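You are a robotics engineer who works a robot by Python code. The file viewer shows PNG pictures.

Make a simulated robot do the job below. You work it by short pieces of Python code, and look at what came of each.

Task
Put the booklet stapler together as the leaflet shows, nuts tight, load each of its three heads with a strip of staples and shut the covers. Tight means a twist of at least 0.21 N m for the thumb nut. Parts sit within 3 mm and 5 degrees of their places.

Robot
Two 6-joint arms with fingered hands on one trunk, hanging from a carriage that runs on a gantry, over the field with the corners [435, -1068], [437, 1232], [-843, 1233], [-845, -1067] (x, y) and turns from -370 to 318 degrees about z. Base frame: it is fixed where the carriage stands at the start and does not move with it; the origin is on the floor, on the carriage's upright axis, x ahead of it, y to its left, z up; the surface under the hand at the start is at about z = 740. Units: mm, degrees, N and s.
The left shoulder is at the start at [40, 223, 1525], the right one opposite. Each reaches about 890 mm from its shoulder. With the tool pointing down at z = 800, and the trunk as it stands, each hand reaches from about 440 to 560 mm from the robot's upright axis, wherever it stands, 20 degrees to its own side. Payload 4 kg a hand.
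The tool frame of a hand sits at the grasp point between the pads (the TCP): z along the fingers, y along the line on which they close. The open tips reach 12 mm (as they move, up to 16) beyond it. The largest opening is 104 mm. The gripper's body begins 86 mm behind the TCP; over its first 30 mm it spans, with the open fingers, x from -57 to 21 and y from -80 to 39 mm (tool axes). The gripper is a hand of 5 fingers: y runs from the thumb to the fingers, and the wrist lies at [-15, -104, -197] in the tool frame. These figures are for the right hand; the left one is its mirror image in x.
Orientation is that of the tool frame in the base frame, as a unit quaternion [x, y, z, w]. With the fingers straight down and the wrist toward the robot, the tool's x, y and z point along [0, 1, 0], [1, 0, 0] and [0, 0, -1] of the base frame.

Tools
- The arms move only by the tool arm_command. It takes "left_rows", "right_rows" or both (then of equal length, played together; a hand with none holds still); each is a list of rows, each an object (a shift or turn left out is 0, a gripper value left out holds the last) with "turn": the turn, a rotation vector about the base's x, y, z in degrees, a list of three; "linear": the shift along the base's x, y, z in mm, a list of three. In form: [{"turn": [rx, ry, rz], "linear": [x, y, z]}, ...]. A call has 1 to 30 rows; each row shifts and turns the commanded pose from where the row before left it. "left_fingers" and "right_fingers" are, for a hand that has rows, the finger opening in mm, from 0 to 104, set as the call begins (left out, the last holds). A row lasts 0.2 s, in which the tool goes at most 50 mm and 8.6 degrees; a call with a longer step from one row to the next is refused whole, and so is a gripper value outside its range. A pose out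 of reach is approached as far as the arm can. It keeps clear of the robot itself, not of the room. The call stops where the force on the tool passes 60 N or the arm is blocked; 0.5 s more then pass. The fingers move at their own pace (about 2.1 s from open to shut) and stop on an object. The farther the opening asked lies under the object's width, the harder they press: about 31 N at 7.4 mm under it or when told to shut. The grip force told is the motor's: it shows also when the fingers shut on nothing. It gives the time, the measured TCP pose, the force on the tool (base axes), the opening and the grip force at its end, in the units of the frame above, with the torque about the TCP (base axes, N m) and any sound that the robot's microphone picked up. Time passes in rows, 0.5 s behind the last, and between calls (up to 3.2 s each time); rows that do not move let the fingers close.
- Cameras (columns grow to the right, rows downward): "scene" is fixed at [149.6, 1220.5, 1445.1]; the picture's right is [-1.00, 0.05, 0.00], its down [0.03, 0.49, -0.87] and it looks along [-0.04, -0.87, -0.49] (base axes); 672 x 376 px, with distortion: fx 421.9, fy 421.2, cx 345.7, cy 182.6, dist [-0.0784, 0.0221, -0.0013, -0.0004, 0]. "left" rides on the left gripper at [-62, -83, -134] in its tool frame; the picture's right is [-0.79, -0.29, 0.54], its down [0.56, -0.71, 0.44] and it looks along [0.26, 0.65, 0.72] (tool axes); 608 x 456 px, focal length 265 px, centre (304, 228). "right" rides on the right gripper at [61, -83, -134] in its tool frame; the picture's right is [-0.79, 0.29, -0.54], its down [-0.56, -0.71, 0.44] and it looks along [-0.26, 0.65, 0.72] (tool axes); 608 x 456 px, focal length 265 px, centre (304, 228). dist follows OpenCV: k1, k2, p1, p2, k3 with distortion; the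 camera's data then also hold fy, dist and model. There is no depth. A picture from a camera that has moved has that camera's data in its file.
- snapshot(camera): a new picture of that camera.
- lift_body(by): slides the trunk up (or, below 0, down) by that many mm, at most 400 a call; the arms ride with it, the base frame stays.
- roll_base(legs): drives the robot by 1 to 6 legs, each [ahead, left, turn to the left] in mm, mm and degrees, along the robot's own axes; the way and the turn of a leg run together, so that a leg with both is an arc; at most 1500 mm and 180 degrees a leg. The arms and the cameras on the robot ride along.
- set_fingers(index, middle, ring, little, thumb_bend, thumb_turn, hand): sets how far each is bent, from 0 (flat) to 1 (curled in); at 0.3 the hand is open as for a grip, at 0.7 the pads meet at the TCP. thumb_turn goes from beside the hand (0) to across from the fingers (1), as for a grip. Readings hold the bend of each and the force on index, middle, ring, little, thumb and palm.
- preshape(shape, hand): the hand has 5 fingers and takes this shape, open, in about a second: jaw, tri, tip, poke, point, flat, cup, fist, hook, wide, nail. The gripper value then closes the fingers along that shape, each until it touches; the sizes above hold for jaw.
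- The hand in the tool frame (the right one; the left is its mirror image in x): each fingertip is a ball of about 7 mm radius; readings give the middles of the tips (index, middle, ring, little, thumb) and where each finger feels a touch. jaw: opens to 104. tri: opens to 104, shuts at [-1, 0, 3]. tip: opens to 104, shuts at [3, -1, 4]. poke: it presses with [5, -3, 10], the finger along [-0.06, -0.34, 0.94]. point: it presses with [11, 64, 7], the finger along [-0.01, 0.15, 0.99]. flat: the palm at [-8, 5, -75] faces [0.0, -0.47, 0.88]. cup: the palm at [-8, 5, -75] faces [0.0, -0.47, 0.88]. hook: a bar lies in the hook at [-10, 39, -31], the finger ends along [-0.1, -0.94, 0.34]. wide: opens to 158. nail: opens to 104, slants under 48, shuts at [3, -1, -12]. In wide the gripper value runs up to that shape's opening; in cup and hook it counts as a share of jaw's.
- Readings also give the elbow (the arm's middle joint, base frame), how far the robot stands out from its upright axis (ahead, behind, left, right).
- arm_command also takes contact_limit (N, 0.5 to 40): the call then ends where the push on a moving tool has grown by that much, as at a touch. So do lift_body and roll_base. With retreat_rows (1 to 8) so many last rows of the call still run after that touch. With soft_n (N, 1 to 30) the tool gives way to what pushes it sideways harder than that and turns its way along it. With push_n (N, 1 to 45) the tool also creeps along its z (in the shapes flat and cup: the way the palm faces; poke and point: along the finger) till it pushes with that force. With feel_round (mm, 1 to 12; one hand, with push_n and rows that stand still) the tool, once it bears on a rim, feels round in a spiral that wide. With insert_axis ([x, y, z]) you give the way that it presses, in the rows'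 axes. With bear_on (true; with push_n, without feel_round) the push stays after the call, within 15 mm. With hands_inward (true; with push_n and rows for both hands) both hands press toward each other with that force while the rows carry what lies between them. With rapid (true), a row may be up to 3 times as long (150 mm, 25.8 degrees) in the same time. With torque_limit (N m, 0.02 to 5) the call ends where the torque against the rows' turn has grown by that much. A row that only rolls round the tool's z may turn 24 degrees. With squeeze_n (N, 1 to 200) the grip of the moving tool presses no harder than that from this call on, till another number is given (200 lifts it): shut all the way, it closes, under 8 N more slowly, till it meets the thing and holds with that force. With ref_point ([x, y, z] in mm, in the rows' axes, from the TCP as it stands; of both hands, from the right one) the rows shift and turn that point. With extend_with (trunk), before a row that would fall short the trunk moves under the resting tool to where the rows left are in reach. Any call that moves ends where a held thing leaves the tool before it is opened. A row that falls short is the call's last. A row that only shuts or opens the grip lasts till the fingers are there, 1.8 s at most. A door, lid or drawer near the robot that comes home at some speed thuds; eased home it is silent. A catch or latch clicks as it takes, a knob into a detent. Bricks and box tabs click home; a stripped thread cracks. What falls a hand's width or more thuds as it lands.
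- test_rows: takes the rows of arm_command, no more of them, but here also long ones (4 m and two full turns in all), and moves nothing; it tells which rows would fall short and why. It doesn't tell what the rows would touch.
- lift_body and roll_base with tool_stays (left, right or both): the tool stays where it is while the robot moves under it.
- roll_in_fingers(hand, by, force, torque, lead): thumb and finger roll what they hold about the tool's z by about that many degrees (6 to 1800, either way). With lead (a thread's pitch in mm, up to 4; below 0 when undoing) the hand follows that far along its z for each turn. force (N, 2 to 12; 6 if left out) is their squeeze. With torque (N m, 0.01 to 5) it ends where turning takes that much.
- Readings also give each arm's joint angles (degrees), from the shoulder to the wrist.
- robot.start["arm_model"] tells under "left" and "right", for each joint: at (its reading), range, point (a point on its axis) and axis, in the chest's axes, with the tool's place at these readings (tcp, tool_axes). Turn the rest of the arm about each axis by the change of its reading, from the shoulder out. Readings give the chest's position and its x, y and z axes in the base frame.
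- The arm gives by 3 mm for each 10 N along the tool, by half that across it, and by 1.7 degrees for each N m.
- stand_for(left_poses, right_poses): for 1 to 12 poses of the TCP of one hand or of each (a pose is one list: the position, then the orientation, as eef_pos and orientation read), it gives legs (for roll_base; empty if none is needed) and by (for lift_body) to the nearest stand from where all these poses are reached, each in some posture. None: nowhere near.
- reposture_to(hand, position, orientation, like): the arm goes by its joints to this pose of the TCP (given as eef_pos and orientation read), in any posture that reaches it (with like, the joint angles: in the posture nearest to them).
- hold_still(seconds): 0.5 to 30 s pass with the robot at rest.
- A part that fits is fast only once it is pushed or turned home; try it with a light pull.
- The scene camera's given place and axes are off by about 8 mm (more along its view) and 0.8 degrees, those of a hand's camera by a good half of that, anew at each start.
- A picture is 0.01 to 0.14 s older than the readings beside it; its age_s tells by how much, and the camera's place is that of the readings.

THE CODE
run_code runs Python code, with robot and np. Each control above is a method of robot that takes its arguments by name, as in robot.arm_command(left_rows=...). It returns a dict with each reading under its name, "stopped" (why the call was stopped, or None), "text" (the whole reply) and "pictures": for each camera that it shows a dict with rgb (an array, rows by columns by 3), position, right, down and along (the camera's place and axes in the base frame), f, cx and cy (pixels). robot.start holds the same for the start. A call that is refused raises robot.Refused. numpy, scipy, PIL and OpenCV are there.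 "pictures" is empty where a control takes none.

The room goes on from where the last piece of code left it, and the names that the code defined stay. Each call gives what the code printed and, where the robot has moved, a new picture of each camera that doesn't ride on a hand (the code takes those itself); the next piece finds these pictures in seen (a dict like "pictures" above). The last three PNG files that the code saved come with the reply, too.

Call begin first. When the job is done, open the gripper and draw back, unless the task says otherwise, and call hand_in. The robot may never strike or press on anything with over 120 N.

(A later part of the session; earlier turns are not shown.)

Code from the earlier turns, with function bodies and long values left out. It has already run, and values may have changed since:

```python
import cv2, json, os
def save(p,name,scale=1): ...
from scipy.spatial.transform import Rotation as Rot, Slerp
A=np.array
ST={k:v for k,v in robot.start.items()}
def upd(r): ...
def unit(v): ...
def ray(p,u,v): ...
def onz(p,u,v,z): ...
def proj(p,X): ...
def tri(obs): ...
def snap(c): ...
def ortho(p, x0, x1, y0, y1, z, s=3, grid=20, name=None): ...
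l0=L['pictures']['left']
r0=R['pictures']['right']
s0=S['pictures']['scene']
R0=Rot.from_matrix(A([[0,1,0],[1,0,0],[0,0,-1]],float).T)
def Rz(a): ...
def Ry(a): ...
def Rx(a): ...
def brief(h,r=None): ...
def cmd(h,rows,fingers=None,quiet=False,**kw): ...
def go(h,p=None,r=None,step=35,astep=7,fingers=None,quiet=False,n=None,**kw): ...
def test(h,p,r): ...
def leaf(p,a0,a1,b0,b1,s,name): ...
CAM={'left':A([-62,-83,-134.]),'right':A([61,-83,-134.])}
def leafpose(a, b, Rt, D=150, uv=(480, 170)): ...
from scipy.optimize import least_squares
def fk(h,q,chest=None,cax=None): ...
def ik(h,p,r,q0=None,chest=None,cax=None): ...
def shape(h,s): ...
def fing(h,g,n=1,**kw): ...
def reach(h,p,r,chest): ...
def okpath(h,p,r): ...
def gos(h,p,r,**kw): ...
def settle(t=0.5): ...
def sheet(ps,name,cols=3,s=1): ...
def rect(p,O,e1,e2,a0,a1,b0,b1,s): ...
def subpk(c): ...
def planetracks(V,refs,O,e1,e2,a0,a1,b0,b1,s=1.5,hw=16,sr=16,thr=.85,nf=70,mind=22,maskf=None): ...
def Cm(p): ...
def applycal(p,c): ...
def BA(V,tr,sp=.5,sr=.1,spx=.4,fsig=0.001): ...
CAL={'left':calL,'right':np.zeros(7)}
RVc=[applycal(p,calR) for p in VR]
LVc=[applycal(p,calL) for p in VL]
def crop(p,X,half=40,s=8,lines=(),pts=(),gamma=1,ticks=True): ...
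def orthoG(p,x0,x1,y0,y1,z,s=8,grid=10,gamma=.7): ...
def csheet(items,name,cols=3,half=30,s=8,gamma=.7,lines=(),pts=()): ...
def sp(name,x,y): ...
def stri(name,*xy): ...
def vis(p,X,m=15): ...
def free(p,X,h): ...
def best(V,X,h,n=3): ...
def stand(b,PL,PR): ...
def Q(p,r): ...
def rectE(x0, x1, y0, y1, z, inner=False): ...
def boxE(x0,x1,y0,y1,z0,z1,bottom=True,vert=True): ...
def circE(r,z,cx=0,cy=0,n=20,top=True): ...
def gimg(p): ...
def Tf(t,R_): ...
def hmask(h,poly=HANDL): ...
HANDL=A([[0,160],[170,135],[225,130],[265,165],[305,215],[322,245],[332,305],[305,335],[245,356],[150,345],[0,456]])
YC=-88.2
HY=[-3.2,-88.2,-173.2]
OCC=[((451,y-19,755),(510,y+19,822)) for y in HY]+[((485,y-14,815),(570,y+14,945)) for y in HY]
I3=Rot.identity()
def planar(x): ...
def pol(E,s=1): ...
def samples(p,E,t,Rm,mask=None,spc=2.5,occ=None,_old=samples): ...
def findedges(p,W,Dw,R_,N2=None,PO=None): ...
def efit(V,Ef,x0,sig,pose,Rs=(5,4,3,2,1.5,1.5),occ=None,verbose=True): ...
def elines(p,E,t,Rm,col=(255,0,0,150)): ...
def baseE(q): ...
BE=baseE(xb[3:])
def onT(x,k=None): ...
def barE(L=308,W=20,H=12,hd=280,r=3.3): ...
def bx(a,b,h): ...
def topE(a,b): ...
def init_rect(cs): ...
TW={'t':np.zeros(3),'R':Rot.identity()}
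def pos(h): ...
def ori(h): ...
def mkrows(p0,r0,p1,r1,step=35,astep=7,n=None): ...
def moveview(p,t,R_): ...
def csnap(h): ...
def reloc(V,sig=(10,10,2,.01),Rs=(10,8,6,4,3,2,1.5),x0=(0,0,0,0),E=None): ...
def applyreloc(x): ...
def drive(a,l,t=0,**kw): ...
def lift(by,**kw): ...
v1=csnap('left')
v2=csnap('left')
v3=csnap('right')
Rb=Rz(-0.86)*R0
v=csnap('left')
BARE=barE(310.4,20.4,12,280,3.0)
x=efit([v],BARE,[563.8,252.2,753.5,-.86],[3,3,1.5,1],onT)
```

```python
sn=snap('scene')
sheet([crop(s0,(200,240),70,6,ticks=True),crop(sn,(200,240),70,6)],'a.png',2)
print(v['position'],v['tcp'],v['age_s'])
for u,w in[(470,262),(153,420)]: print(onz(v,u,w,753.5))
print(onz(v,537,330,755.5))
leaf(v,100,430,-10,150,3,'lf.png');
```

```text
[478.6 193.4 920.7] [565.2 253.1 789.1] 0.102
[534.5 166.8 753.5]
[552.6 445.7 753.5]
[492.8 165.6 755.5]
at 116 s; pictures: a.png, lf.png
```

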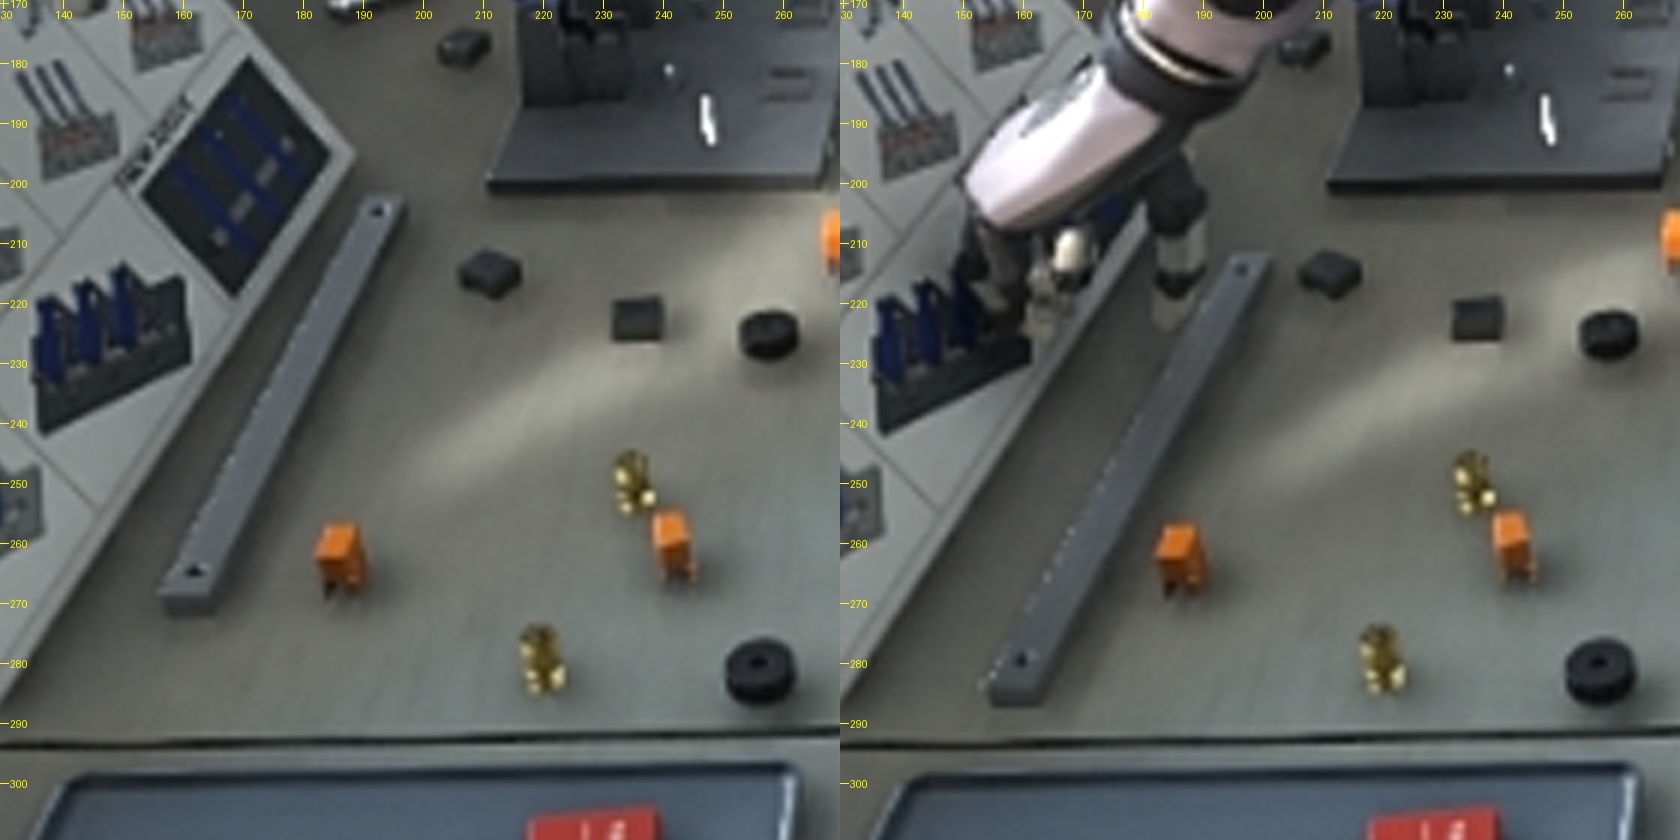

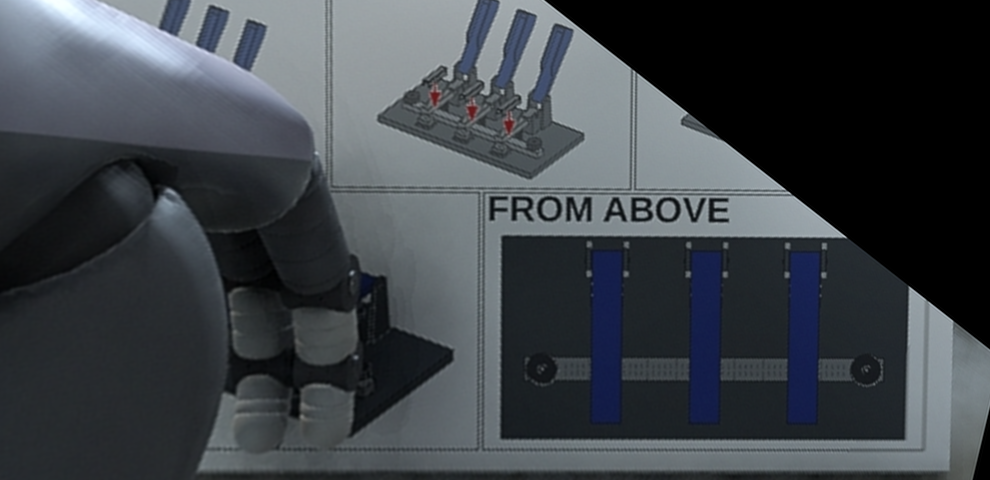

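```python
x=efit([v],BARE,[543.5,306.2,753.5,-3.7],[3,3,1.5,1],onT)
Rb=Rz(x[3])*R0
gos('left',[x[0],x[1],790],Rb);settle();v=csnap('left')
x=efit([v],BARE,x,[3,3,1.5,1],onT)
print(ST['left_joint angles'],ST['left_fingertips'])
crop(v,(350,280),220,2,elines(v,BARE,*onT(x)),gamma=.7).save('a.png')
```

```text
fit [544.33, 306.21, 752.83, -3.7] sd [0.1, 0.13, 0.22, 0.04] n 153 / 156 med 0.22
left p=[544.3 305.4 791. ] zyx=[-3.4 -0.1 -0.1] F=[-0.6  1.1 -0.2] T=[0.01, -0.02, -0.01] gap=37.6 gf=0.1 ff=[0.1, 0.1, 0.0, 0.0, 0.0, 0.0] t=116.7
fit [542.81, 306.5, 752.38, -3.79] sd [0.15, 0.2, 0.25, 0.05] n 124 / 127 med 0.22
[16.0, 28.8, 0.0, 68.4, 38.1, -51.1, -17.6] [[-7.9, 26.2, 4.4], [9.3, 26.0, 3.8], [25.7, -6.7, -54.4], [41.4, -9.4, -62.1], [0.0, -26.6, 3.0]]
at 117 s; pictures: scene, a.png
```

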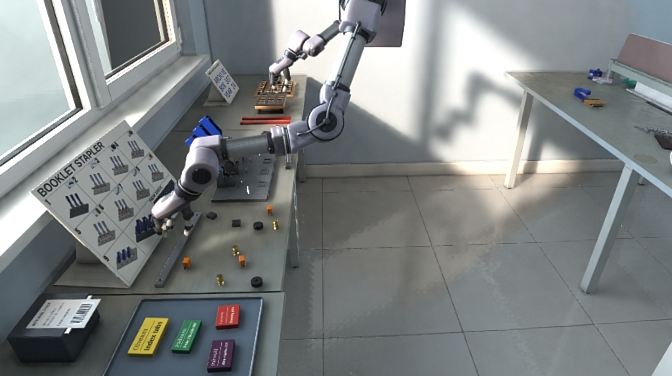

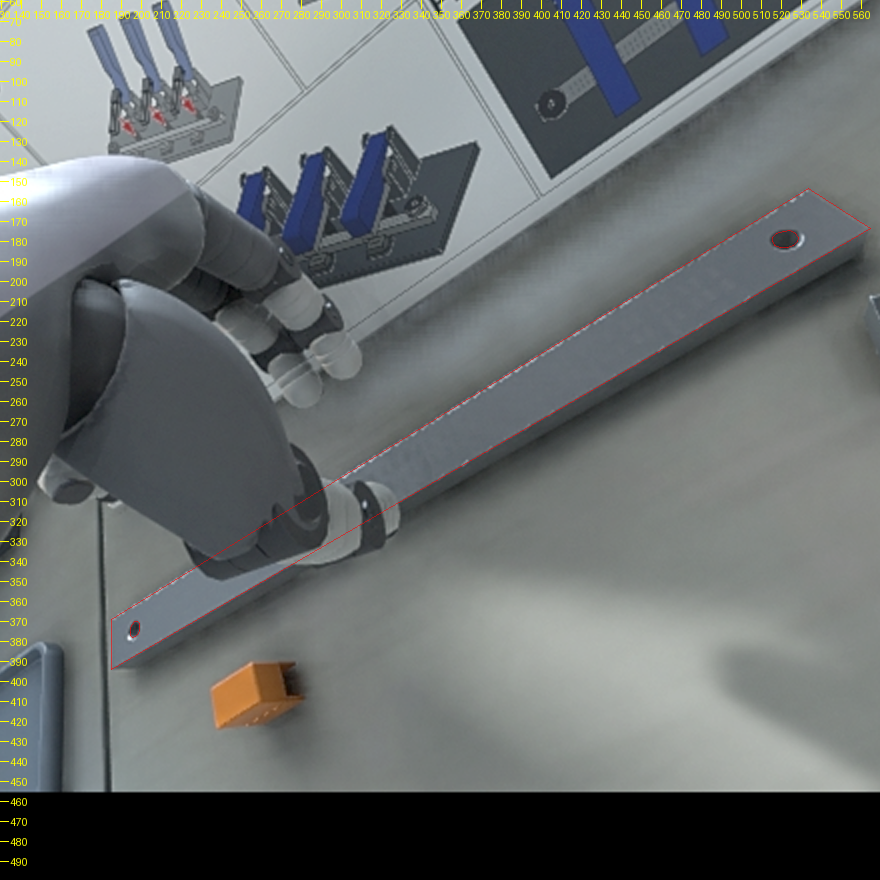

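```python
Rb=Rz(-3.75)*R0
go('left',[543.3,306.3,762],Rb,step=15)
r=go('left',[543.3,306.3,748],Rb,step=2,contact_limit=2.5)
print(r['text'][-500:])
```

```text
left p=[543.4 305.3 760.8] zyx=[-3.4 -0.1 -0.1] F=[ 0.7 -0.1 -0.1] T=[-0.02, 0.02, 0.0] gap=37.6 gf=0.0 ff=[0.0, 0.1, 0.0, 0.0, 0.1, 0.0] t=118.0
left p=[543.1 307.  751.9] zyx=[-3.9 -0.1 -0.1] F=[ 0.2 -0.7  0. ] T=[0.01, 0.03, 0.01] gap=37.7 gf=0.0 ff=[0.0, 0.0, 0.1, 0.1, 0.4, 0.0] t=119.7 STOP:stopped in row 6 (left hand): the force on the tool changed by as much as was asked; the commanded pose now lies on the row's line, as far along as the tool got
7]
right_elbow: [-22.4, -741.1, 1225.9]
left joints allow a turn about the tool's z of: [30.0, -100.0]
trunk travel left (down, up): [-498.0, 302.0]
robot x, y, heading: [0.2, -187.3, -0.1]
stands out: [605.0, 96.0, 566.0, 627.0]
chest position: [-1.1, -189.7, 1324.8]
chest axes: [[1.0, -0.0022, 0.0], [0.0022, 1.0, 0.0], [0.0, 0.0, 1.0]]
stopped in row 6 (left hand): the force on the tool changed by as much as was asked; the commanded pose now lies on the row's line, as far along as the tool got
at 120 s; pictures: scene
```

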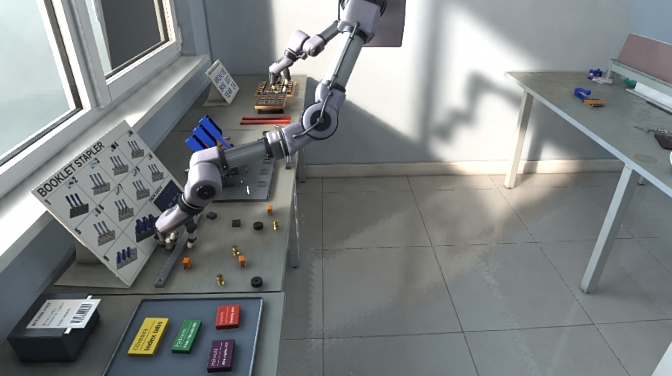

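```python
CP={}
def resetCP(h=None):
    for k in ([h] if h else ['left','right']): CP[k]=(pos(k),ori(k))
resetCP()
def cmd(h,rows,fingers=None,quiet=False,**kw):
    a={h+'_rows':rows}
    if fingers is not None: a[h+'_fingers']=float(fingers)
    r=upd(robot.arm_command(**a,**kw))
    p,R_=CP[h];Ri=TW['R'].inv()
    for w in rows:
        p=p+Ri.apply(w.get('linear',[0,0,0]));R_=Rot.from_rotvec(np.radians(Ri.apply(w.get('turn',[0,0,0]))))*R_
    e=pos(h)-p;ae=(ori(h)*R_.inv()).as_rotvec();F=np.linalg.norm(r[h+'_force'])
    moved=any(np.abs(w.get('linear',[0])).sum()+np.abs(w.get('turn',[0])).sum()>0 for w in rows)
    if r['stopped'] or 'push_n' in kw or 'soft_n' in kw or 'ref_point' in kw or np.linalg.norm(e)>3.5+.35*F or np.degrees(np.linalg.norm(ae))>2: resetCP(h)
    elif F<2 and moved:
        k=.4 if sum(np.linalg.norm(w.get('linear',[0])) for w in rows)>40 else .2
        CP[h]=(p+k*e,Rot.from_rotvec(k*ae)*R_)
    else: CP[h]=(p,R_)
    if not quiet: brief(h,r)
    return r
def brief(h,r=None):
    r=r or ST
    e=(ori(h)*R0.inv()).as_euler('ZYX',degrees=True)
    s=f"{h[0]} p={pos(h)} ZYX={e} F={A(r[h+'_force'])} T={r[h+'_ft_torque']} gap={r[h+'_finger_gap']} gf={r[h+'_gripper_force']} ff={r[h+'_finger forces']}"
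    if r.get('stopped'): s+=' STOP:'+str(r['stopped'])[:150]
    for ln in r.get('text','').split('\n'):
        if ':' in ln and ln.split(':')[0].strip() in r: continue
        if 'joints allow' in ln or ln==r.get('stopped') or not ln.strip(): continue
        s+='\n    | '+ln[:400]
    print(s)
def go(h,p=None,r=None,step=35,astep=7,fingers=None,quiet=False,n=None,**kw):
    p=CP[h][0] if p is None else A(p,float); r=CP[h][1] if r is None else r
    rows=mkrows(*CP[h],p,r,step,astep,n)
    while rows:
        res=cmd(h,rows[:30],fingers,quiet=True,**kw); rows=rows[30:]
        if res['stopped']: break
    if not quiet: brief(h,res)
    err=np.linalg.norm(pos(h)-p); ae=np.degrees((ori(h)*r.inv()).magnitude())
    if (err>4 or ae>2) and not res['stopped'] and 'push_n' not in kw: print('  !! off target by',round(err,1),round(ae,1)); 
    return res
def rel(h,d=(0,0,0),t=(0,0,0),**kw):
    return go(h,CP[h][0]+A(d,float),Rot.from_rotvec(np.radians(t))*CP[h][1],**kw)
def drive(a,l,t=0,**kw):
    r=upd(robot.roll_base(legs=[[a,l,t]],**kw));resetCP();print('base',r['robot x, y, heading'],r['chest position'],r['stopped'],'L',pos('left'),'R',pos('right'));return r
def lift(by,**kw):
    r=upd(robot.lift_body(by=by,**kw));resetCP();print('chest',r['chest position'],r['stopped'],'L',pos('left'),'R',pos('right'));return r
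def applyreloc(x):
    t,R_=planar(x);TW['t']=TW['t']+TW['R'].apply(t);TW['R']=TW['R']*R_
    for k in CP: CP[k]=(R_.inv().apply(CP[k][0]-t),R_.inv()*CP[k][1])
    print('TW',TW['t'],np.round(TW['R'].as_euler('zyx',degrees=True)[0],2))
def force(h,t=0.6):
    r=settle(t);return A(r[h+'_force']),A(r[h+'_ft_torque'])
rel('left',[0,0,1.0])
fing('left',0,6,squeeze_n=25)
print(ST['left_fingertips'])
rel('left',[0,0,15],step=3)
print(force('left',1));v=csnap('left')
def in6(x,k=None): return A(x[:3]),Rot.from_euler('ZYX',x[3:6],degrees=True)
x=efit([v],BARE,[543.3,306.3,768,-3.75,0,0],[3,3,1.5,1.5,3,2],in6)
crop(v,(350,280),220,2,elines(v,BARE,*in6(x)),gamma=.7).save('a.png')
```

```text
l p=[543.7 306.7 753. ] ZYX=[-3.9 -0.2  0. ] F=[ 0.6 -0.9 -0.1] T=[0.02, 0.0, -0.01] gap=37.4 gf=0.0 ff=[0.0, 0.0, 0.0, 0.0, 0.1, 0.1]
l p=[543.4 306.3 752.7] ZYX=[-3.9 -0.2  0. ] F=[-0.6  0.1 -0.2] T=[0.04, 0.0, -0.01] gap=13.1 gf=24.9 ff=[11.6, 11.9, 0.0, 0.0, 23.9, 0.0]
[[-7.0, 13.0, 3.9], [9.8, 12.8, 3.6], [27.5, -5.9, -64.2], [42.4, -8.7, -68.3], [0.0, -16.4, 2.9]]
l p=[542.7 306.2 767.2] ZYX=[-3.9 -0.1 -0.1] F=[ 0.1 -0.5 -1.7] T=[0.03, 0.01, -0.01] gap=13.0 gf=25.0 ff=[12.1, 11.7, 0.0, 0.0, 23.6, 0.0]
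(array([-0.1, -0.8, -1.8]), array([ 0.,  0., -0.]))
fit [543.35, 305.69, 768.1, -2.9, 1.98, -0.46] sd [0.25, 1.08, 0.38, 0.29, 0.82, 0.42] n 113 / 121 med 0.22
at 126 s; pictures: scene, a.png
```

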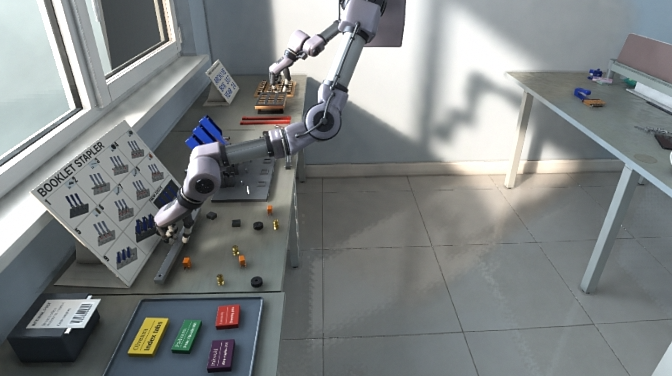

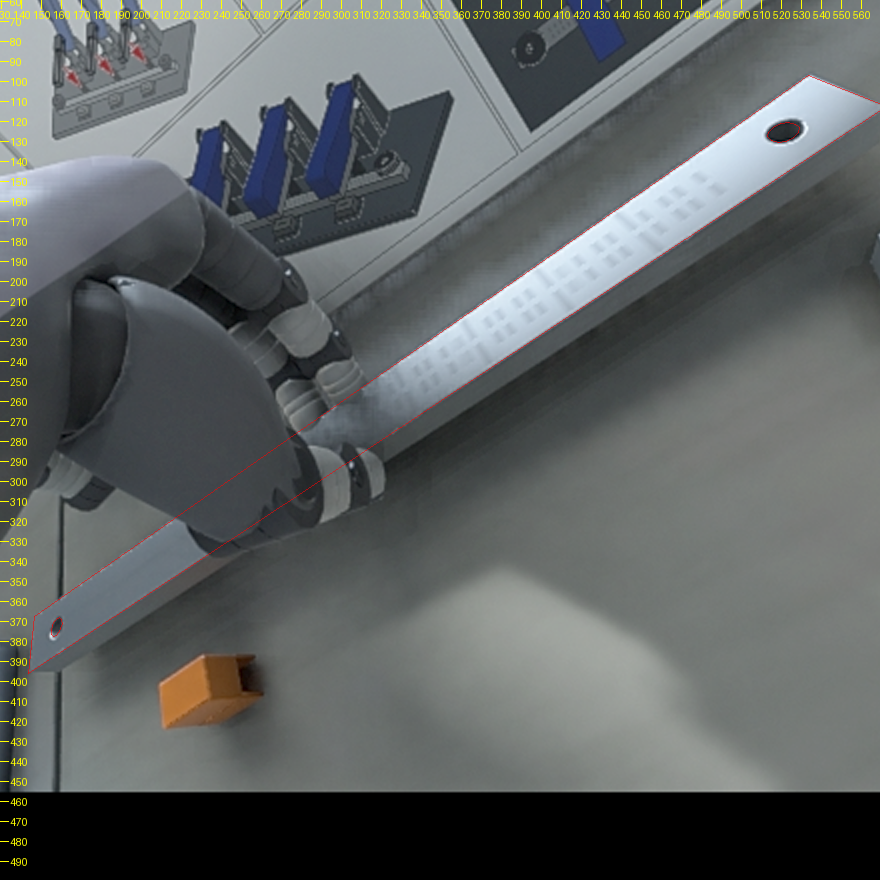

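```python
gos('left',[543,306,830],Rb,step=15)
gos('left',[398,230,835],Rz(-1)*R0,step=20)
drive(0,-170)
gos('left',[398,-88.2,810],Rz(-1)*R0,step=15);settle()
v=csnap('left');print(ST['left_joint angles'])
v['mask'][:]=hmask('left',HANDL)
x=efit([v],BARE,[398,-88.2,811,0,1,0],[3,3,1.5,1.5,3,2],in6)
def maskE(v,E,t,R_,grow=3):
    pts=proj(v,R_.apply(A([e[0] for e in E]+[e[1] for e in E]))+t);m=np.zeros((456,608),np.uint8)
    cv2.fillConvexPoly(m,cv2.convexHull(pts.astype(np.int32)),1);m=cv2.dilate(m,np.ones((2*grow+1,)*2))
    q=dict(v);q['mask']=v['mask']|m;return q
BARB=boxE(-10.2,10.2,-155,155,-12,0)
xr=reloc([maskE(v,BARB,*in6(x))],(5,5,1,1))
crop(v,(350,250),228,3,elines(v,BARE,*in6(x))+elines(v,BE,*planar(xr)),gamma=.7).save('a.png')
```

```text
l p=[543.6 306.6 830.7] ZYX=[-4.1  0.4  0.2] F=[ 1.  -0.5 -1.9] T=[-0.01, -0.01, 0.01] gap=13.0 gf=25.1 ff=[12.1, 11.6, 0.0, 0.0, 23.6, 0.1]
l p=[398.4 230.3 835.4] ZYX=[-1.3  0.2  0.5] F=[ 0.4 -0.1 -1.8] T=[0.05, 0.02, 0.0] gap=12.7 gf=24.8 ff=[12.1, 11.6, 0.0, 0.0, 23.6, 0.1]
base [-0.2, -359.3, -0.2] [-0.7, -361.3, 1324.5] None L [399.4  57.8 835.5] R [ 338.8 -742.9  900. ]
l p=[398.9 -87.5 809. ] ZYX=[-0.9  0.2 -0.1] F=[ 1.1 -0.5 -1.8] T=[-0.01, 0.0, 0.03] gap=13.4 gf=24.5 ff=[13.2, 10.1, 0.0, 0.0, 23.3, 0.0]
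[-14.2, 1.8, 0.0, 114.3, 1.9, -63.2, 0.1]
fit [397.5, -86.92, 810.66, 2.16, 2.59, -0.77] sd [0.85, 1.02, 1.25, 0.36, 0.93, 0.52] n 94 / 126 med 0.21
fit [0.03, -0.25, -0.03, -0.94] sd [0.06, 0.06, 0.04, 0.14] n 391 / 405 med 0.23
at 134 s; pictures: scene, a.png
```

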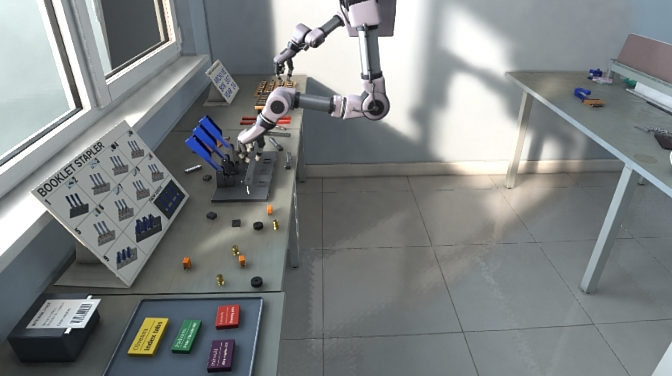

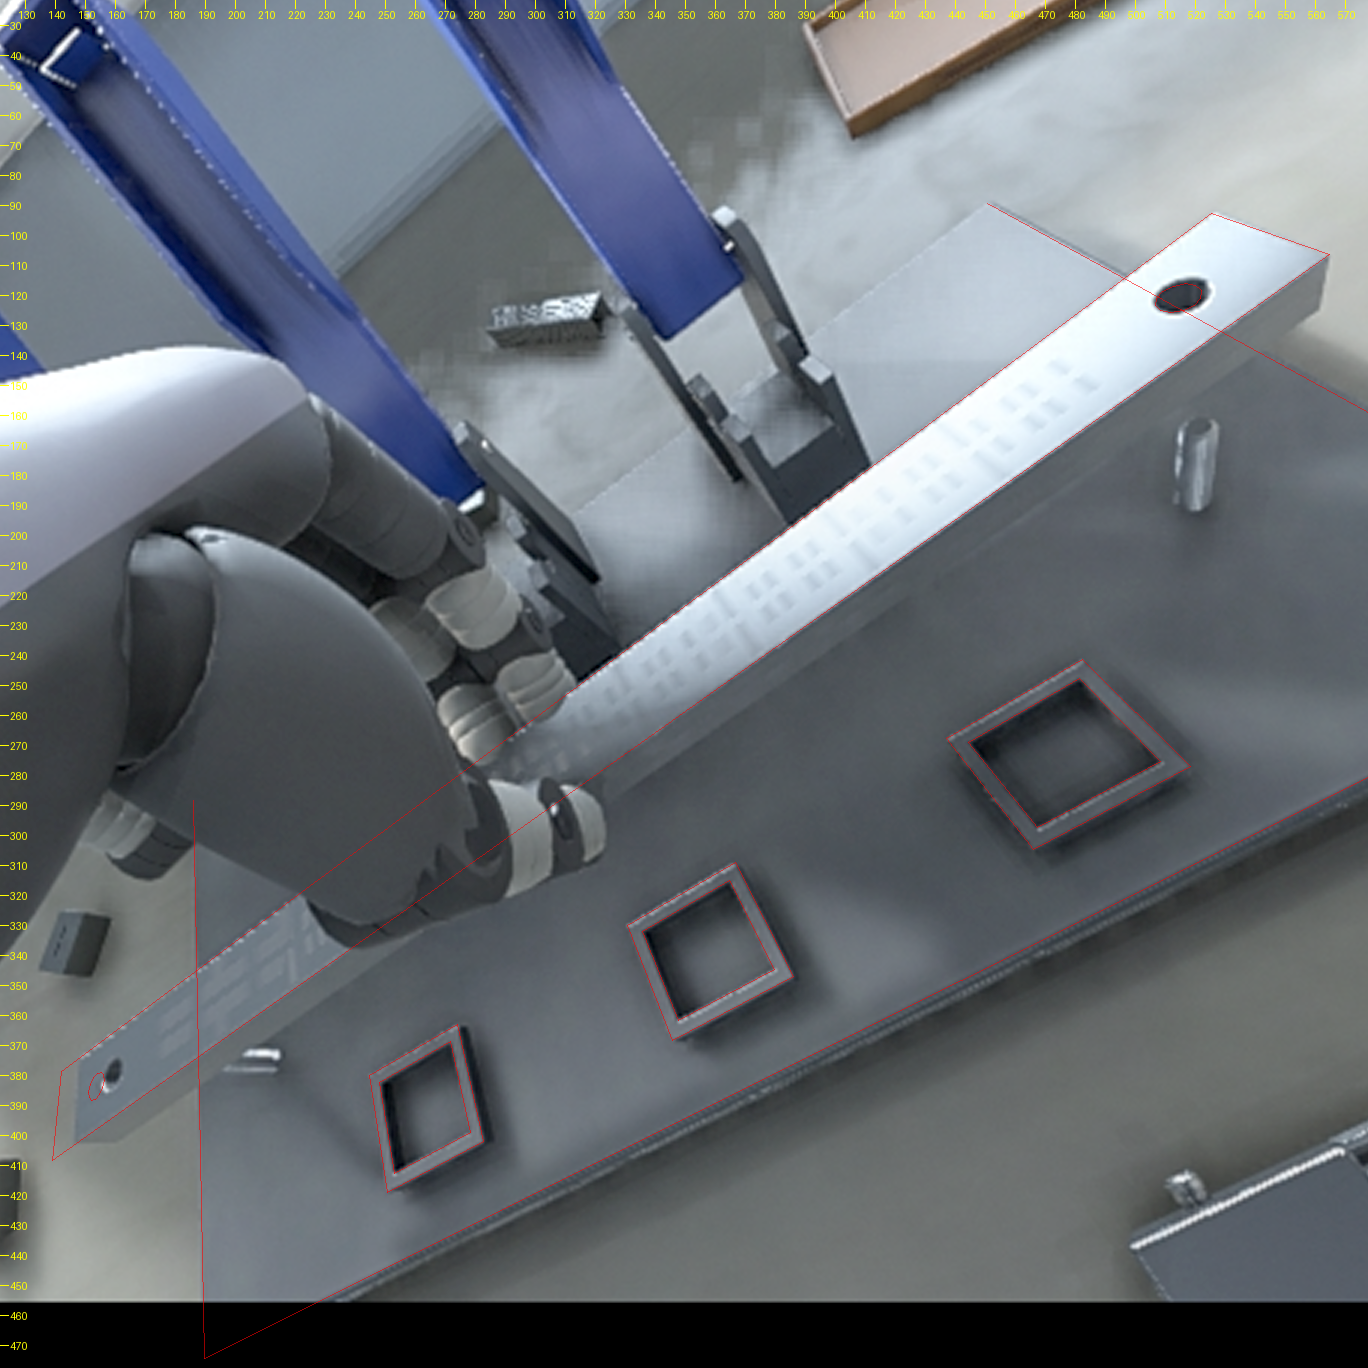

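```python
def camof(h,p,r):
    p0={'left':l0,'right':r0}[h];Rs=Rot.from_quat(robot.start[h+'_orientation']);M=r*Rs.inv()
    return {'position':A(p)+r.apply(CAM[h]),'right':M.apply(p0['right']),'down':M.apply(p0['down']),'along':M.apply(p0['along']),'f':265.4,'cx':304.,'cy':228.}
def okpath(h,p,r):
    t=robot.test_rows(**{h+'_rows':mkrows(*CP[h],p,r,n=12)})['text']
    return t.startswith('every row'),t
for yaw in(60,80,100):
  for tilt in(0,-20):
    for x_ in(330,420):
      for y_ in range(-340,-560,-20):
        r=Rz(yaw)*Ry(tilt)*R0;p=A([x_,y_,830.])
        q,e,m=ik('right',p,r,[10,0,0,70,70,-50,-60])
        if e<1 and q[1]>-11:
            c=camof('right',p,r);print(yaw,tilt,p,q,c['position'],proj(c,(398,-228,780)),free(c,A((398,-228,780)),'right'),okpath('right',p,r)[1][:120].replace('\n',' '));break
```

```text
60 0 [ 330. -520.  830.] [-14.4  -6.2   0.  123.9  26.3 -90.8 -58.1] [ 235.7 -561.4  964. ] [293.3  85.7] True every row is in reach right fingertips at the last pose, as now bent (base frame): [[333.0, -501.0, 827.0], [337.0, -527
60 0 [ 420. -500.  830.] [  0.5  -8.9   0.  109.1  23.1 -90.6 -57.5] [ 325.7 -541.4  964. ] [229.4  64.2] True every row is in reach right fingertips at the last pose, as now bent (base frame): [[423.0, -482.0, 827.0], [427.0, -508
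60 -20 [ 330. -440.  830.] [-20.7  -9.7   0.  122.5  42.5 -76.6 -66.7] [ 215.3 -516.7  927.5] [267.1 175.4] True every row is in reach right fingertips at the last pose, as now bent (base frame): [[333.0, -422.0, 832.0], [329.0, -462
60 -20 [ 420. -440.  830.] [ -5.8  -7.7   0.  109.7  42.4 -76.1 -63.1] [ 305.3 -516.7  927.5] [202.8 147.6] True every row is in reach right fingertips at the last pose, as now bent (base frame): [[423.0, -422.0, 832.0], [419.0, -462
80 0 [ 330. -500.  830.] [  -8.5   -8.1    0.   119.3   29.3 -103.1  -73.2] [ 255.5 -571.1  964. ] [350.3 138.4] True every row is in reach right fingertips at the last pose, as now bent (base frame): [[327.0, -483.0, 827.0], [340.0, -505
80 0 [ 420. -480.  830.] [   6.2   -9.8    0.   103.1   27.1 -100.8  -72.6] [ 345.5 -551.1  964. ] [296.5 109.3] True every row is in reach right fingertips at the last pose, as now bent (base frame): [[417.0, -462.0, 827.0], [430.0, -485
80 -20 [ 330. -420.  830.] [-11.6  -8.7   0.  115.8  47.9 -92.8 -75.2] [ 248.4 -531.4  927.5] [312.6 214.9] False every row is in reach right fingertips at the last pose, as now bent (base frame): [[327.0, -402.0, 832.0], [337.0, -440
80 -20 [ 420. -400.  830.] [  3.3 -10.2   0.  100.2  45.8 -90.8 -74.6] [ 338.4 -511.4  927.5] [255.2 188.3] True every row is in reach right fingertips at the last pose, as now bent (base frame): [[417.0, -381.0, 832.0], [427.0, -420
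100 0 [ 330. -500.  830.] [  -2.6   -8.1    0.   113.8   31.4 -114.8  -87.7] [ 284.3 -592.3  964. ] [394.6 186.8] False every row is in reach right fingertips at the last pose, as now bent (base frame): [[321.0, -485.0, 827.0], [341.0, -502
100 0 [ 420. -480.  830.] [  12.    -9.3    0.    95.9   29.6 -110.9  -87.8] [ 374.3 -572.3  964. ] [348.1 149.2] True every row is in reach right fingertips at the last pose, as now bent (base frame): [[411.0, -465.0, 827.0], [431.0, -481
100 -20 [ 330. -420.  830.] [  -2.3   -7.8    0.   107.1   51.5 -108.4  -84.1] [ 291.4 -552.5  927.5] [349.5 250.6] False every row is in reach right fingertips at the last pose, as now bent (base frame): [[321.0, -404.0, 832.0], [344.0, -437
100 -20 [ 420. -400.  830.] [  13.    -8.9    0.    88.4   49.7 -104.6  -85.7] [ 381.4 -532.5  927.5] [295.8 213.8] False every row is in reach right fingertips at the last pose, as now bent (base frame): [[411.0, -384.0, 832.0], [434.0, -416
at 134 s; pictures: scene
```

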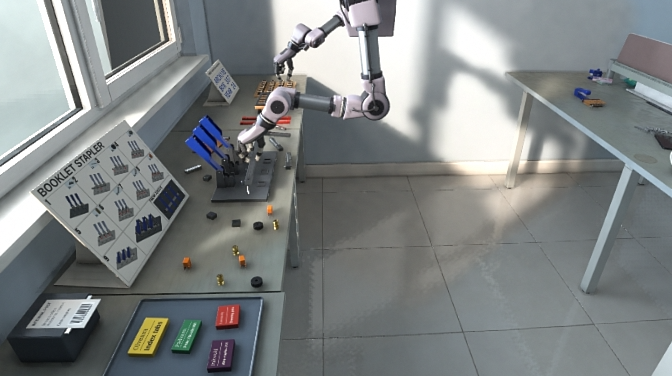

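```python
gos('right',[440,-520,880],Rz(60)*Ry(-10)*R0)
gos('right',[465,-400,825],Rz(80)*Ry(-20)*R0)
rel('left',t=[0,0,-2.2]);settle()
vl=csnap('left');vr=csnap('right')
x=efit([vl],BARE,[397.5,-87.5,809,0,2,0],[3,3,1.5,1.5,3,2],in6,Rs=(8,6,4,3,2,1.5))
sheet([crop(vl,(350,250),228,2,elines(vl,BARE,*in6(x))+elines(vl,BE,*planar(xr)),gamma=.7),crop(vr,(398,-150,780),76,6,elines(vr,BARE,*in6(x))+elines(vr,BE,*planar(xr)),gamma=.7)],'a.png',2)
```

```text
r p=[ 437.2 -517.8  880.5] ZYX=[60.3 -9.7 -0.2] F=[0.4 0.4 0. ] T=[0.01, 0.01, 0.03] gap=19.9 gf=0.0 ff=[0.0, 0.0, 0.0, 0.0, 0.0, 0.1]
r p=[ 467.2 -402.   824.7] ZYX=[ 80.  -20.1   0.2] F=[ 0.  -0.1  0.2] T=[0.02, -0.02, 0.02] gap=19.9 gf=0.1 ff=[0.0, 0.0, 0.1, 0.0, 0.1, 0.0]
l p=[398.4 -87.4 810.1] ZYX=[-3.   0.2 -0. ] F=[ 1.1  0.7 -2.6] T=[-0.05, 0.02, 0.0] gap=12.4 gf=25.2 ff=[11.9, 11.5, 0.0, 0.0, 23.3, 0.0]
fit [398.14, -87.88, 810.27, -1.4, 2.42, -1.0] sd [0.46, 1.3, 0.66, 0.37, 0.93, 0.54] n 94 / 124 med 0.21
at 138 s; pictures: scene, a.png
```

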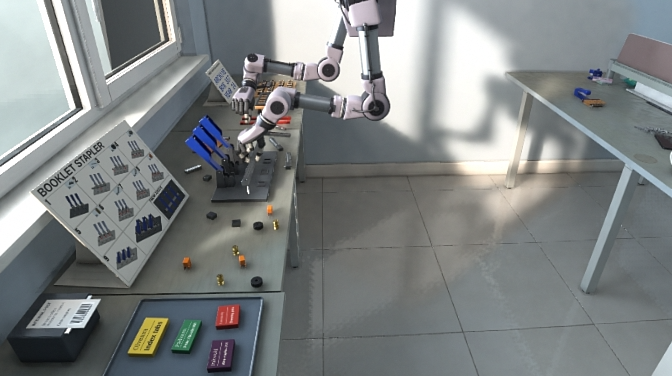

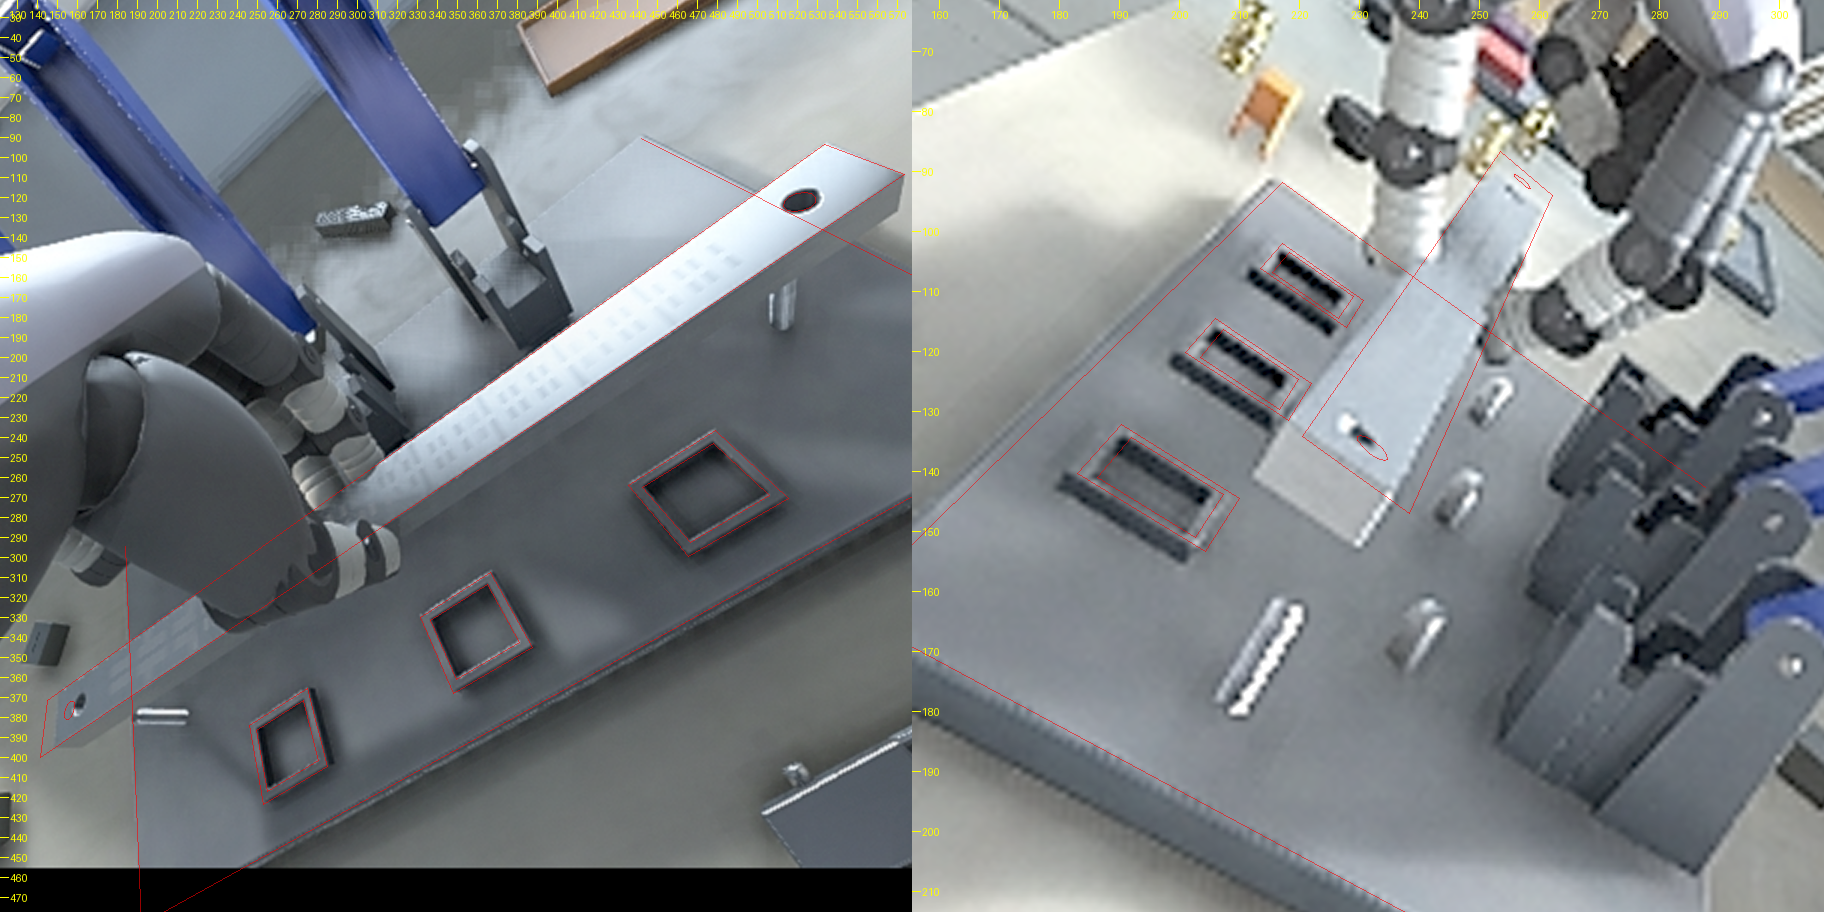

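```python
def efit(V,Ef,x0,sig,pose,Rs=(5,4,3,2,1.5,1.5),occ=None,verbose=True,pts=(),xi=None):
    x0=A(x0,float);x=x0.copy() if xi is None else A(xi,float);sig=A(sig,float);varE=callable(Ef)
    def pres(x):
        o=[]
        for k,P,uv,sg in pts:
            t,Rm=pose(x,k);o.append((proj(V[k],Rm.apply(P)+t)-uv)/sg)
        return o
    if pts: x=least_squares(lambda x:np.concatenate(pres(x)+[(x-x0)/sig]),x).x
    for R_ in Rs:
        E=Ef(x) if varE else Ef;obs=[]
        for k,p in enumerate(V):
            t,Rm=pose(x,k);P,D,I=samples(p,E,t,Rm,occ=occ)
            if len(P)==0: continue
            N2=A([E[i][3] for i in I],float);PO=A([E[i][4] if len(E[i])>4 else 0 for i in I])
            m,nr,w=findedges(p,Rm.apply(P)+t,Rm.apply(D),R_,Rm.apply(N2),PO)
            a=A([E[i][0] for i in I]);b=A([E[i][1] for i in I]);fr=np.linalg.norm(P-a,axis=1)/np.linalg.norm(b-a,axis=1)
            obs.append((k,P,I,fr,m,nr,w))
        def res(x,rob=True):
            o=[]
            if varE: E=Ef(x);EA=A([e[0] for e in E]);EB=A([e[1] for e in E])
            for k,P,I,fr,m,nr,w in obs:
                if varE: P=EA[I]+(EB[I]-EA[I])*fr[:,None]
                t,Rm=pose(x,k);e=((proj(V[k],Rm.apply(P)+t)-m)*nr).sum(1)
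                if rob: c=R_*.4; e=np.sign(e)*c*np.sqrt(np.log1p((e/c)**2))*w/1.0
                else: e=e[w>.5]
                o.append(e)
            return np.concatenate(o+(pres(x)+[(x-x0)/sig] if rob else []))
        s=least_squares(res,x,max_nfev=8);x=s.x
    e=res(x,False) if obs else A([9.]);sd=np.sqrt(np.diag(np.linalg.inv(s.jac.T@s.jac)))
    efit.sd=sd; efit.n=len(e); efit.med=float(np.median(np.abs(e))) if len(e) else 9
    if verbose: print('fit',np.round(x,2).tolist(),'sd',np.round(sd,2).tolist(),'n',len(e),'/',sum(len(o[1]) for o in obs),'med',round(efit.med,2),*(['pt',np.round([q*p_[3] for q,p_ in zip(pres(x),pts)],1).tolist()] if pts else []))
    return x
def fixview(v,vm=None,sp_=1.5,sr=.2,Rs=(5,4,3,2,1.5),verbose=True,E=None):
    c=v['position']
    def pose(x,k=None):
        R_=Rot.from_rotvec(np.radians(x[3:]));return c-R_.apply(c)+x[:3],R_
    x=efit([v if vm is None else vm],BE if E is None else E,np.zeros(6),[sp_]*3+[sr]*3,pose,occ=OCC,Rs=Rs,verbose=False)
    q=moveview(v,*pose(x));t,R_=pose(x);q['fix']=R_.apply([400,YC,760])+t-[400,YC,760]
    if verbose: print('fix',v.get('h'),np.round(x,2).tolist(),'at mid',q['fix'],'n',efit.n,'med',round(efit.med,2))
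    return q
def darkblob(v,uv,r=9,lvl=.5):
    g=cv2.GaussianBlur(v['rgb'].astype(np.float32).mean(2),(0,0),.5);u0,v0=int(uv[0])-r,int(uv[1])-r
    w=g[v0:v0+2*r+1,u0:u0+2*r+1];th=w.min()+lvl*(np.median(w)-w.min())
    n,lab=cv2.connectedComponents((w<th).astype(np.uint8));l=lab.flat[w.argmin()];yy,xx=np.nonzero(lab==l)
    return A([u0+xx.mean(),v0+yy.mean()])
vlf=fixview(vl,maskE(vl,BARB,*in6(x)));vrf=fixview(vr,maskE(vr,BARB,*in6(x),4))
pL=(160,373.5);pR=(521.5,122)
x=efit([vlf,vrf],BARE,[397.5,-87.5,809,0,2,0],[3,3,2,3,3,3],in6,pts=[(0,(0,140,0),pL,.4),(0,(0,-140,0),pR,.4),(1,(0,-140,0),(230,134),1)],Rs=(3,2,1.5))
t,R_=in6(x);print('holes bottom',R_.apply([[0,140,-12],[0,-140,-12]])+t)
ST_=[A([398.1,51.8,781]),A([398.1,-228.2,781])]
def studE(): return sum([circE(3,s[2],s[0],s[1],12) +circE(3,754.5,s[0],s[1],12) for s in ST_],[])
ln=lambda v:elines(v,BARE,*in6(x))+elines(v,BE,np.zeros(3),I3)+elines(v,studE(),np.zeros(3),I3,(0,255,0,200))
sheet([crop(vlf,(398,52,795),45,7,ln(vlf),gamma=.7),crop(vlf,(398,-228,795),45,7,ln(vlf),gamma=.7),crop(vrf,(398,-228,800),45,7,ln(vrf),gamma=.7)],'a.png',3)
```

```text
fix left [0.12, -0.35, -0.74, -0.07, -0.16, -0.02] at mid [ 0.6 -0.6 -0.6] n 380 med 0.23
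fix right [-1.67, -1.32, -0.92, -0.04, -0.09, 0.02] at mid [-1.6 -1.4 -1.2] n 158 med 0.25
fit [398.47, -86.43, 809.52, -2.15, 2.98, -2.06] sd [0.11, 0.18, 0.14, 0.07, 0.68, 0.08] n 178 / 192 med 0.29 pt [[0.7, 0.3], [-0.4, 0.5], [0.0, -0.2]]
holes bottom [[ 402.8   53.   792.5]
 [ 392.8 -226.7  802.6]]
at 138 s; pictures: a.png
```

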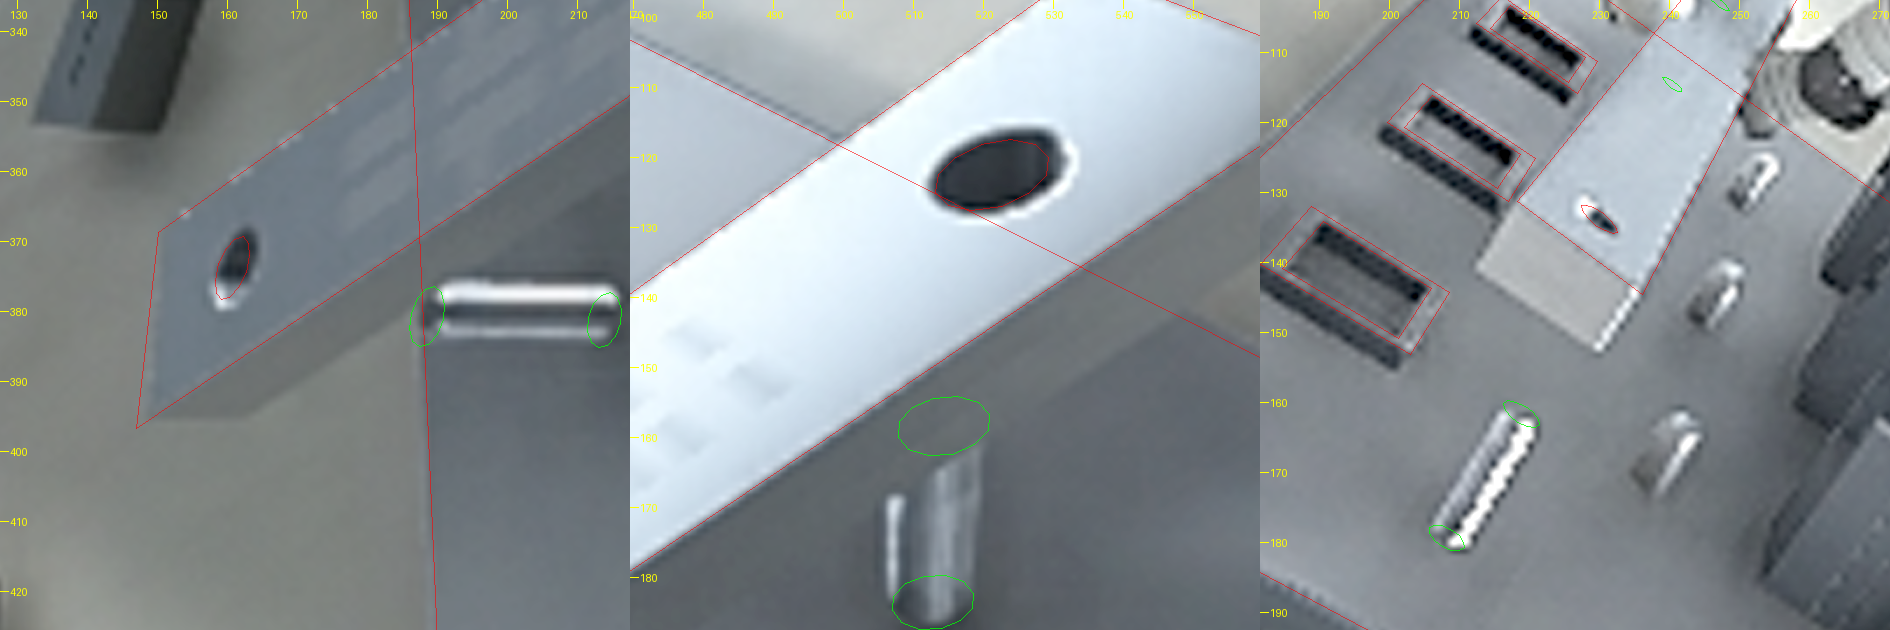

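```python
def cylS(r,z0,z1,cx=0,cy=0,n=36):
    a=np.linspace(0,2*np.pi,n,endpoint=False);N=lambda t:A([np.cos(t),np.sin(t),0])
    return [(A([cx,cy,z0])+r*N(t),A([cx,cy,z1])+r*N(t),N(t-np.pi/n),N(t+np.pi/n),0,'s') for t in a]
def evis(e,c):
    v=unit(c-(e[0]+e[1])/2);a,b=e[2]@v,e[3]@v
    if len(e)>5 and e[5]=='s': return a*b<=0
    return max(a,b)>.08
def samples(p,E,t,Rm,mask=None,spc=2.5,occ=None):
    c=Rm.inv().apply(p['position']-t); P=[];D=[];I=[];M=Rm.as_matrix()
    for k,e in enumerate(E):
        if not evis(e,c): continue
        a,b=e[:2];w=A([a,b])@M.T+t
        if ((w-p['position'])@p['along']).min()<20: continue
        l=np.linalg.norm(np.diff(proj(p,w),axis=0)); n=int(min(60,max(1,l/spc)));d=unit(b-a)
        for s in (np.arange(n)+.5)/n:
            if l>10 and (s*l<1.5 or (1-s)*l<1.5): continue
            P.append(a+(b-a)*s);D.append(d);I.append(k)
    if not P: return np.zeros((0,3)),np.zeros((0,3)),np.zeros(0,int)
    P=A(P);D=A(D);I=A(I);W=Rm.apply(P)+t;uv=proj(p,W)
    ok=(uv[:,0]>6)&(uv[:,0]<601)&(uv[:,1]>6)&(uv[:,1]<449)
    m=p.get('mask') if mask is None else mask
    if m is not None: ok[ok]&=m[uv[ok,1].round().astype(int),uv[ok,0].round().astype(int)]==0
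    if occ:
        o=p['position'];dv=W-o
        for (lo,hi) in occ:
            with np.errstate(divide='ignore',invalid='ignore'):
                t0=(A(lo)-o)/dv;t1=(A(hi)-o)/dv
            tn=np.minimum(t0,t1).max(1);tf=np.maximum(t0,t1).min(1)
            ok&=~((tn<tf)&(tn<.99)&(tf>0))
    return P[ok],D[ok],I[ok]
def elines(p,E,t=np.zeros(3),Rm=I3,col=(255,0,0,150)):
    c=Rm.inv().apply(p['position']-t)
    return [(Rm.apply([e[0],e[1]])+t,col) for e in E if evis(e,c)]
VF=[fixview(p,verbose=False) for p in (RVc[7],RVc[9],RVc[10],RVc[11],LVc[11],v1)]+[maskE(fixview(v,maskE(v,BARB,A([397.5,-86.9,810.7]),Rz(2)),verbose=False),BARB,A([397.5,-86.9,810.7]),Rz(2)),vrf]
ta=lambda x,k:(A([x[0],x[1],0]),I3)
for y in(51.8,-228.2): efit(VF,lambda x:cylS(x[2],757,779),[398,y,3],[1,1,.5],ta,Rs=(2,1.5,1.5))
for y in HY: efit(VF,lambda x:cylS(x[2],757,767),[426,y,3.5],[1,1,.5],ta,Rs=(2,1.5,1.5))
def moveobj(h,cur,tgt,**kw):
    (t0,R0_),(t1,R1_)=cur,tgt;dR=R1_*R0_.inv();tc=pos(h)
    return go(h,CP[h][0]+(t1+dR.apply(tc-t0)-tc),dR*CP[h][1],**kw)
def barmeas(xp,show=True):
    global vlf,vrf
    settle();vl=csnap('left');vr=csnap('right');t,R_=in6(xp)
    vlf=fixview(vl,maskE(vl,BARB,t,R_,4));vrf=fixview(vr,maskE(vr,BARB,t,R_,4))
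    pL=darkblob(vlf,proj(vlf,R_.apply([0,140,0])+t))+[-.5,.7];pR=darkblob(vlf,proj(vlf,R_.apply([0,-140,0])+t),16)
    x=efit([vlf,vrf],BARE,xp,[3,3,2,3,1,3],in6,pts=[(0,(0,140,0),pL,.4),(0,(0,-140,0),pR,.4)],Rs=(4,3,2,1.5))
    t,R_=in6(x);print('holes bottom',(R_.apply([[0,140,-12],[0,-140,-12]])+t).round(1).tolist())
    ln=lambda v:elines(v,BARE,*in6(x))+elines(v,BE)+elines(v,studE(),col=(0,255,0,200))
    if show: sheet([crop(vlf,(398,52,785),45,7,ln(vlf),gamma=.7),crop(vlf,(398,-228,785),45,7,ln(vlf),gamma=.7),crop(vrf,(398,-228,785),45,7,ln(vrf),gamma=.7)],'a.png',3)
    return x
xt=A([398,-88.2,800,0,1,-0.6])
moveobj('left',in6(x),in6(xt),step=4,astep=1)
x=barmeas(xt)
```

```text
fit [398.84, 51.74, 2.9] sd [0.24, 0.46, 0.16] n 39 / 43 med 0.24
fit [398.49, -228.11, 3.09] sd [0.18, 0.2, 0.11] n 51 / 52 med 0.25
fit [426.35, -3.49, 3.43] sd [0.39, 0.57, 0.29] n 23 / 24 med 0.55
fit [426.14, -88.3, 3.75] sd [0.3, 0.4, 0.22] n 26 / 30 med 0.23
fit [426.01, -173.23, 3.77] sd [0.4, 0.46, 0.27] n 17 / 22 med 0.27
l p=[398.5 -89.9 799.8] ZYX=[-1.  -2.   1.2] F=[ 0.7  0.2 -1.1] T=[0.0, 0.03, 0.0] gap=12.4 gf=25.0 ff=[11.9, 11.6, 0.1, 0.1, 23.4, 0.2]
fix left [-1.07, 0.14, -0.14, -0.05, -0.1, -0.08] at mid [-0.7 -0.1 -0. ] n 380 med 0.22
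fix right [-1.51, -1.22, -0.81, -0.06, -0.09, 0.05] at mid [-1.6 -1.4 -1.2] n 149 med 0.24
fit [398.08, -88.73, 799.71, -0.14, 0.77, -0.74] sd [0.11, 0.19, 0.12, 0.07, 0.59, 0.08] n 189 / 200 med 0.24 pt [[0.3, 0.4], [-0.4, 0.3]]
holes bottom [[398.2, 51.1, 785.9], [397.6, -228.9, 789.5]]
at 140 s; pictures: scene, a.png
```

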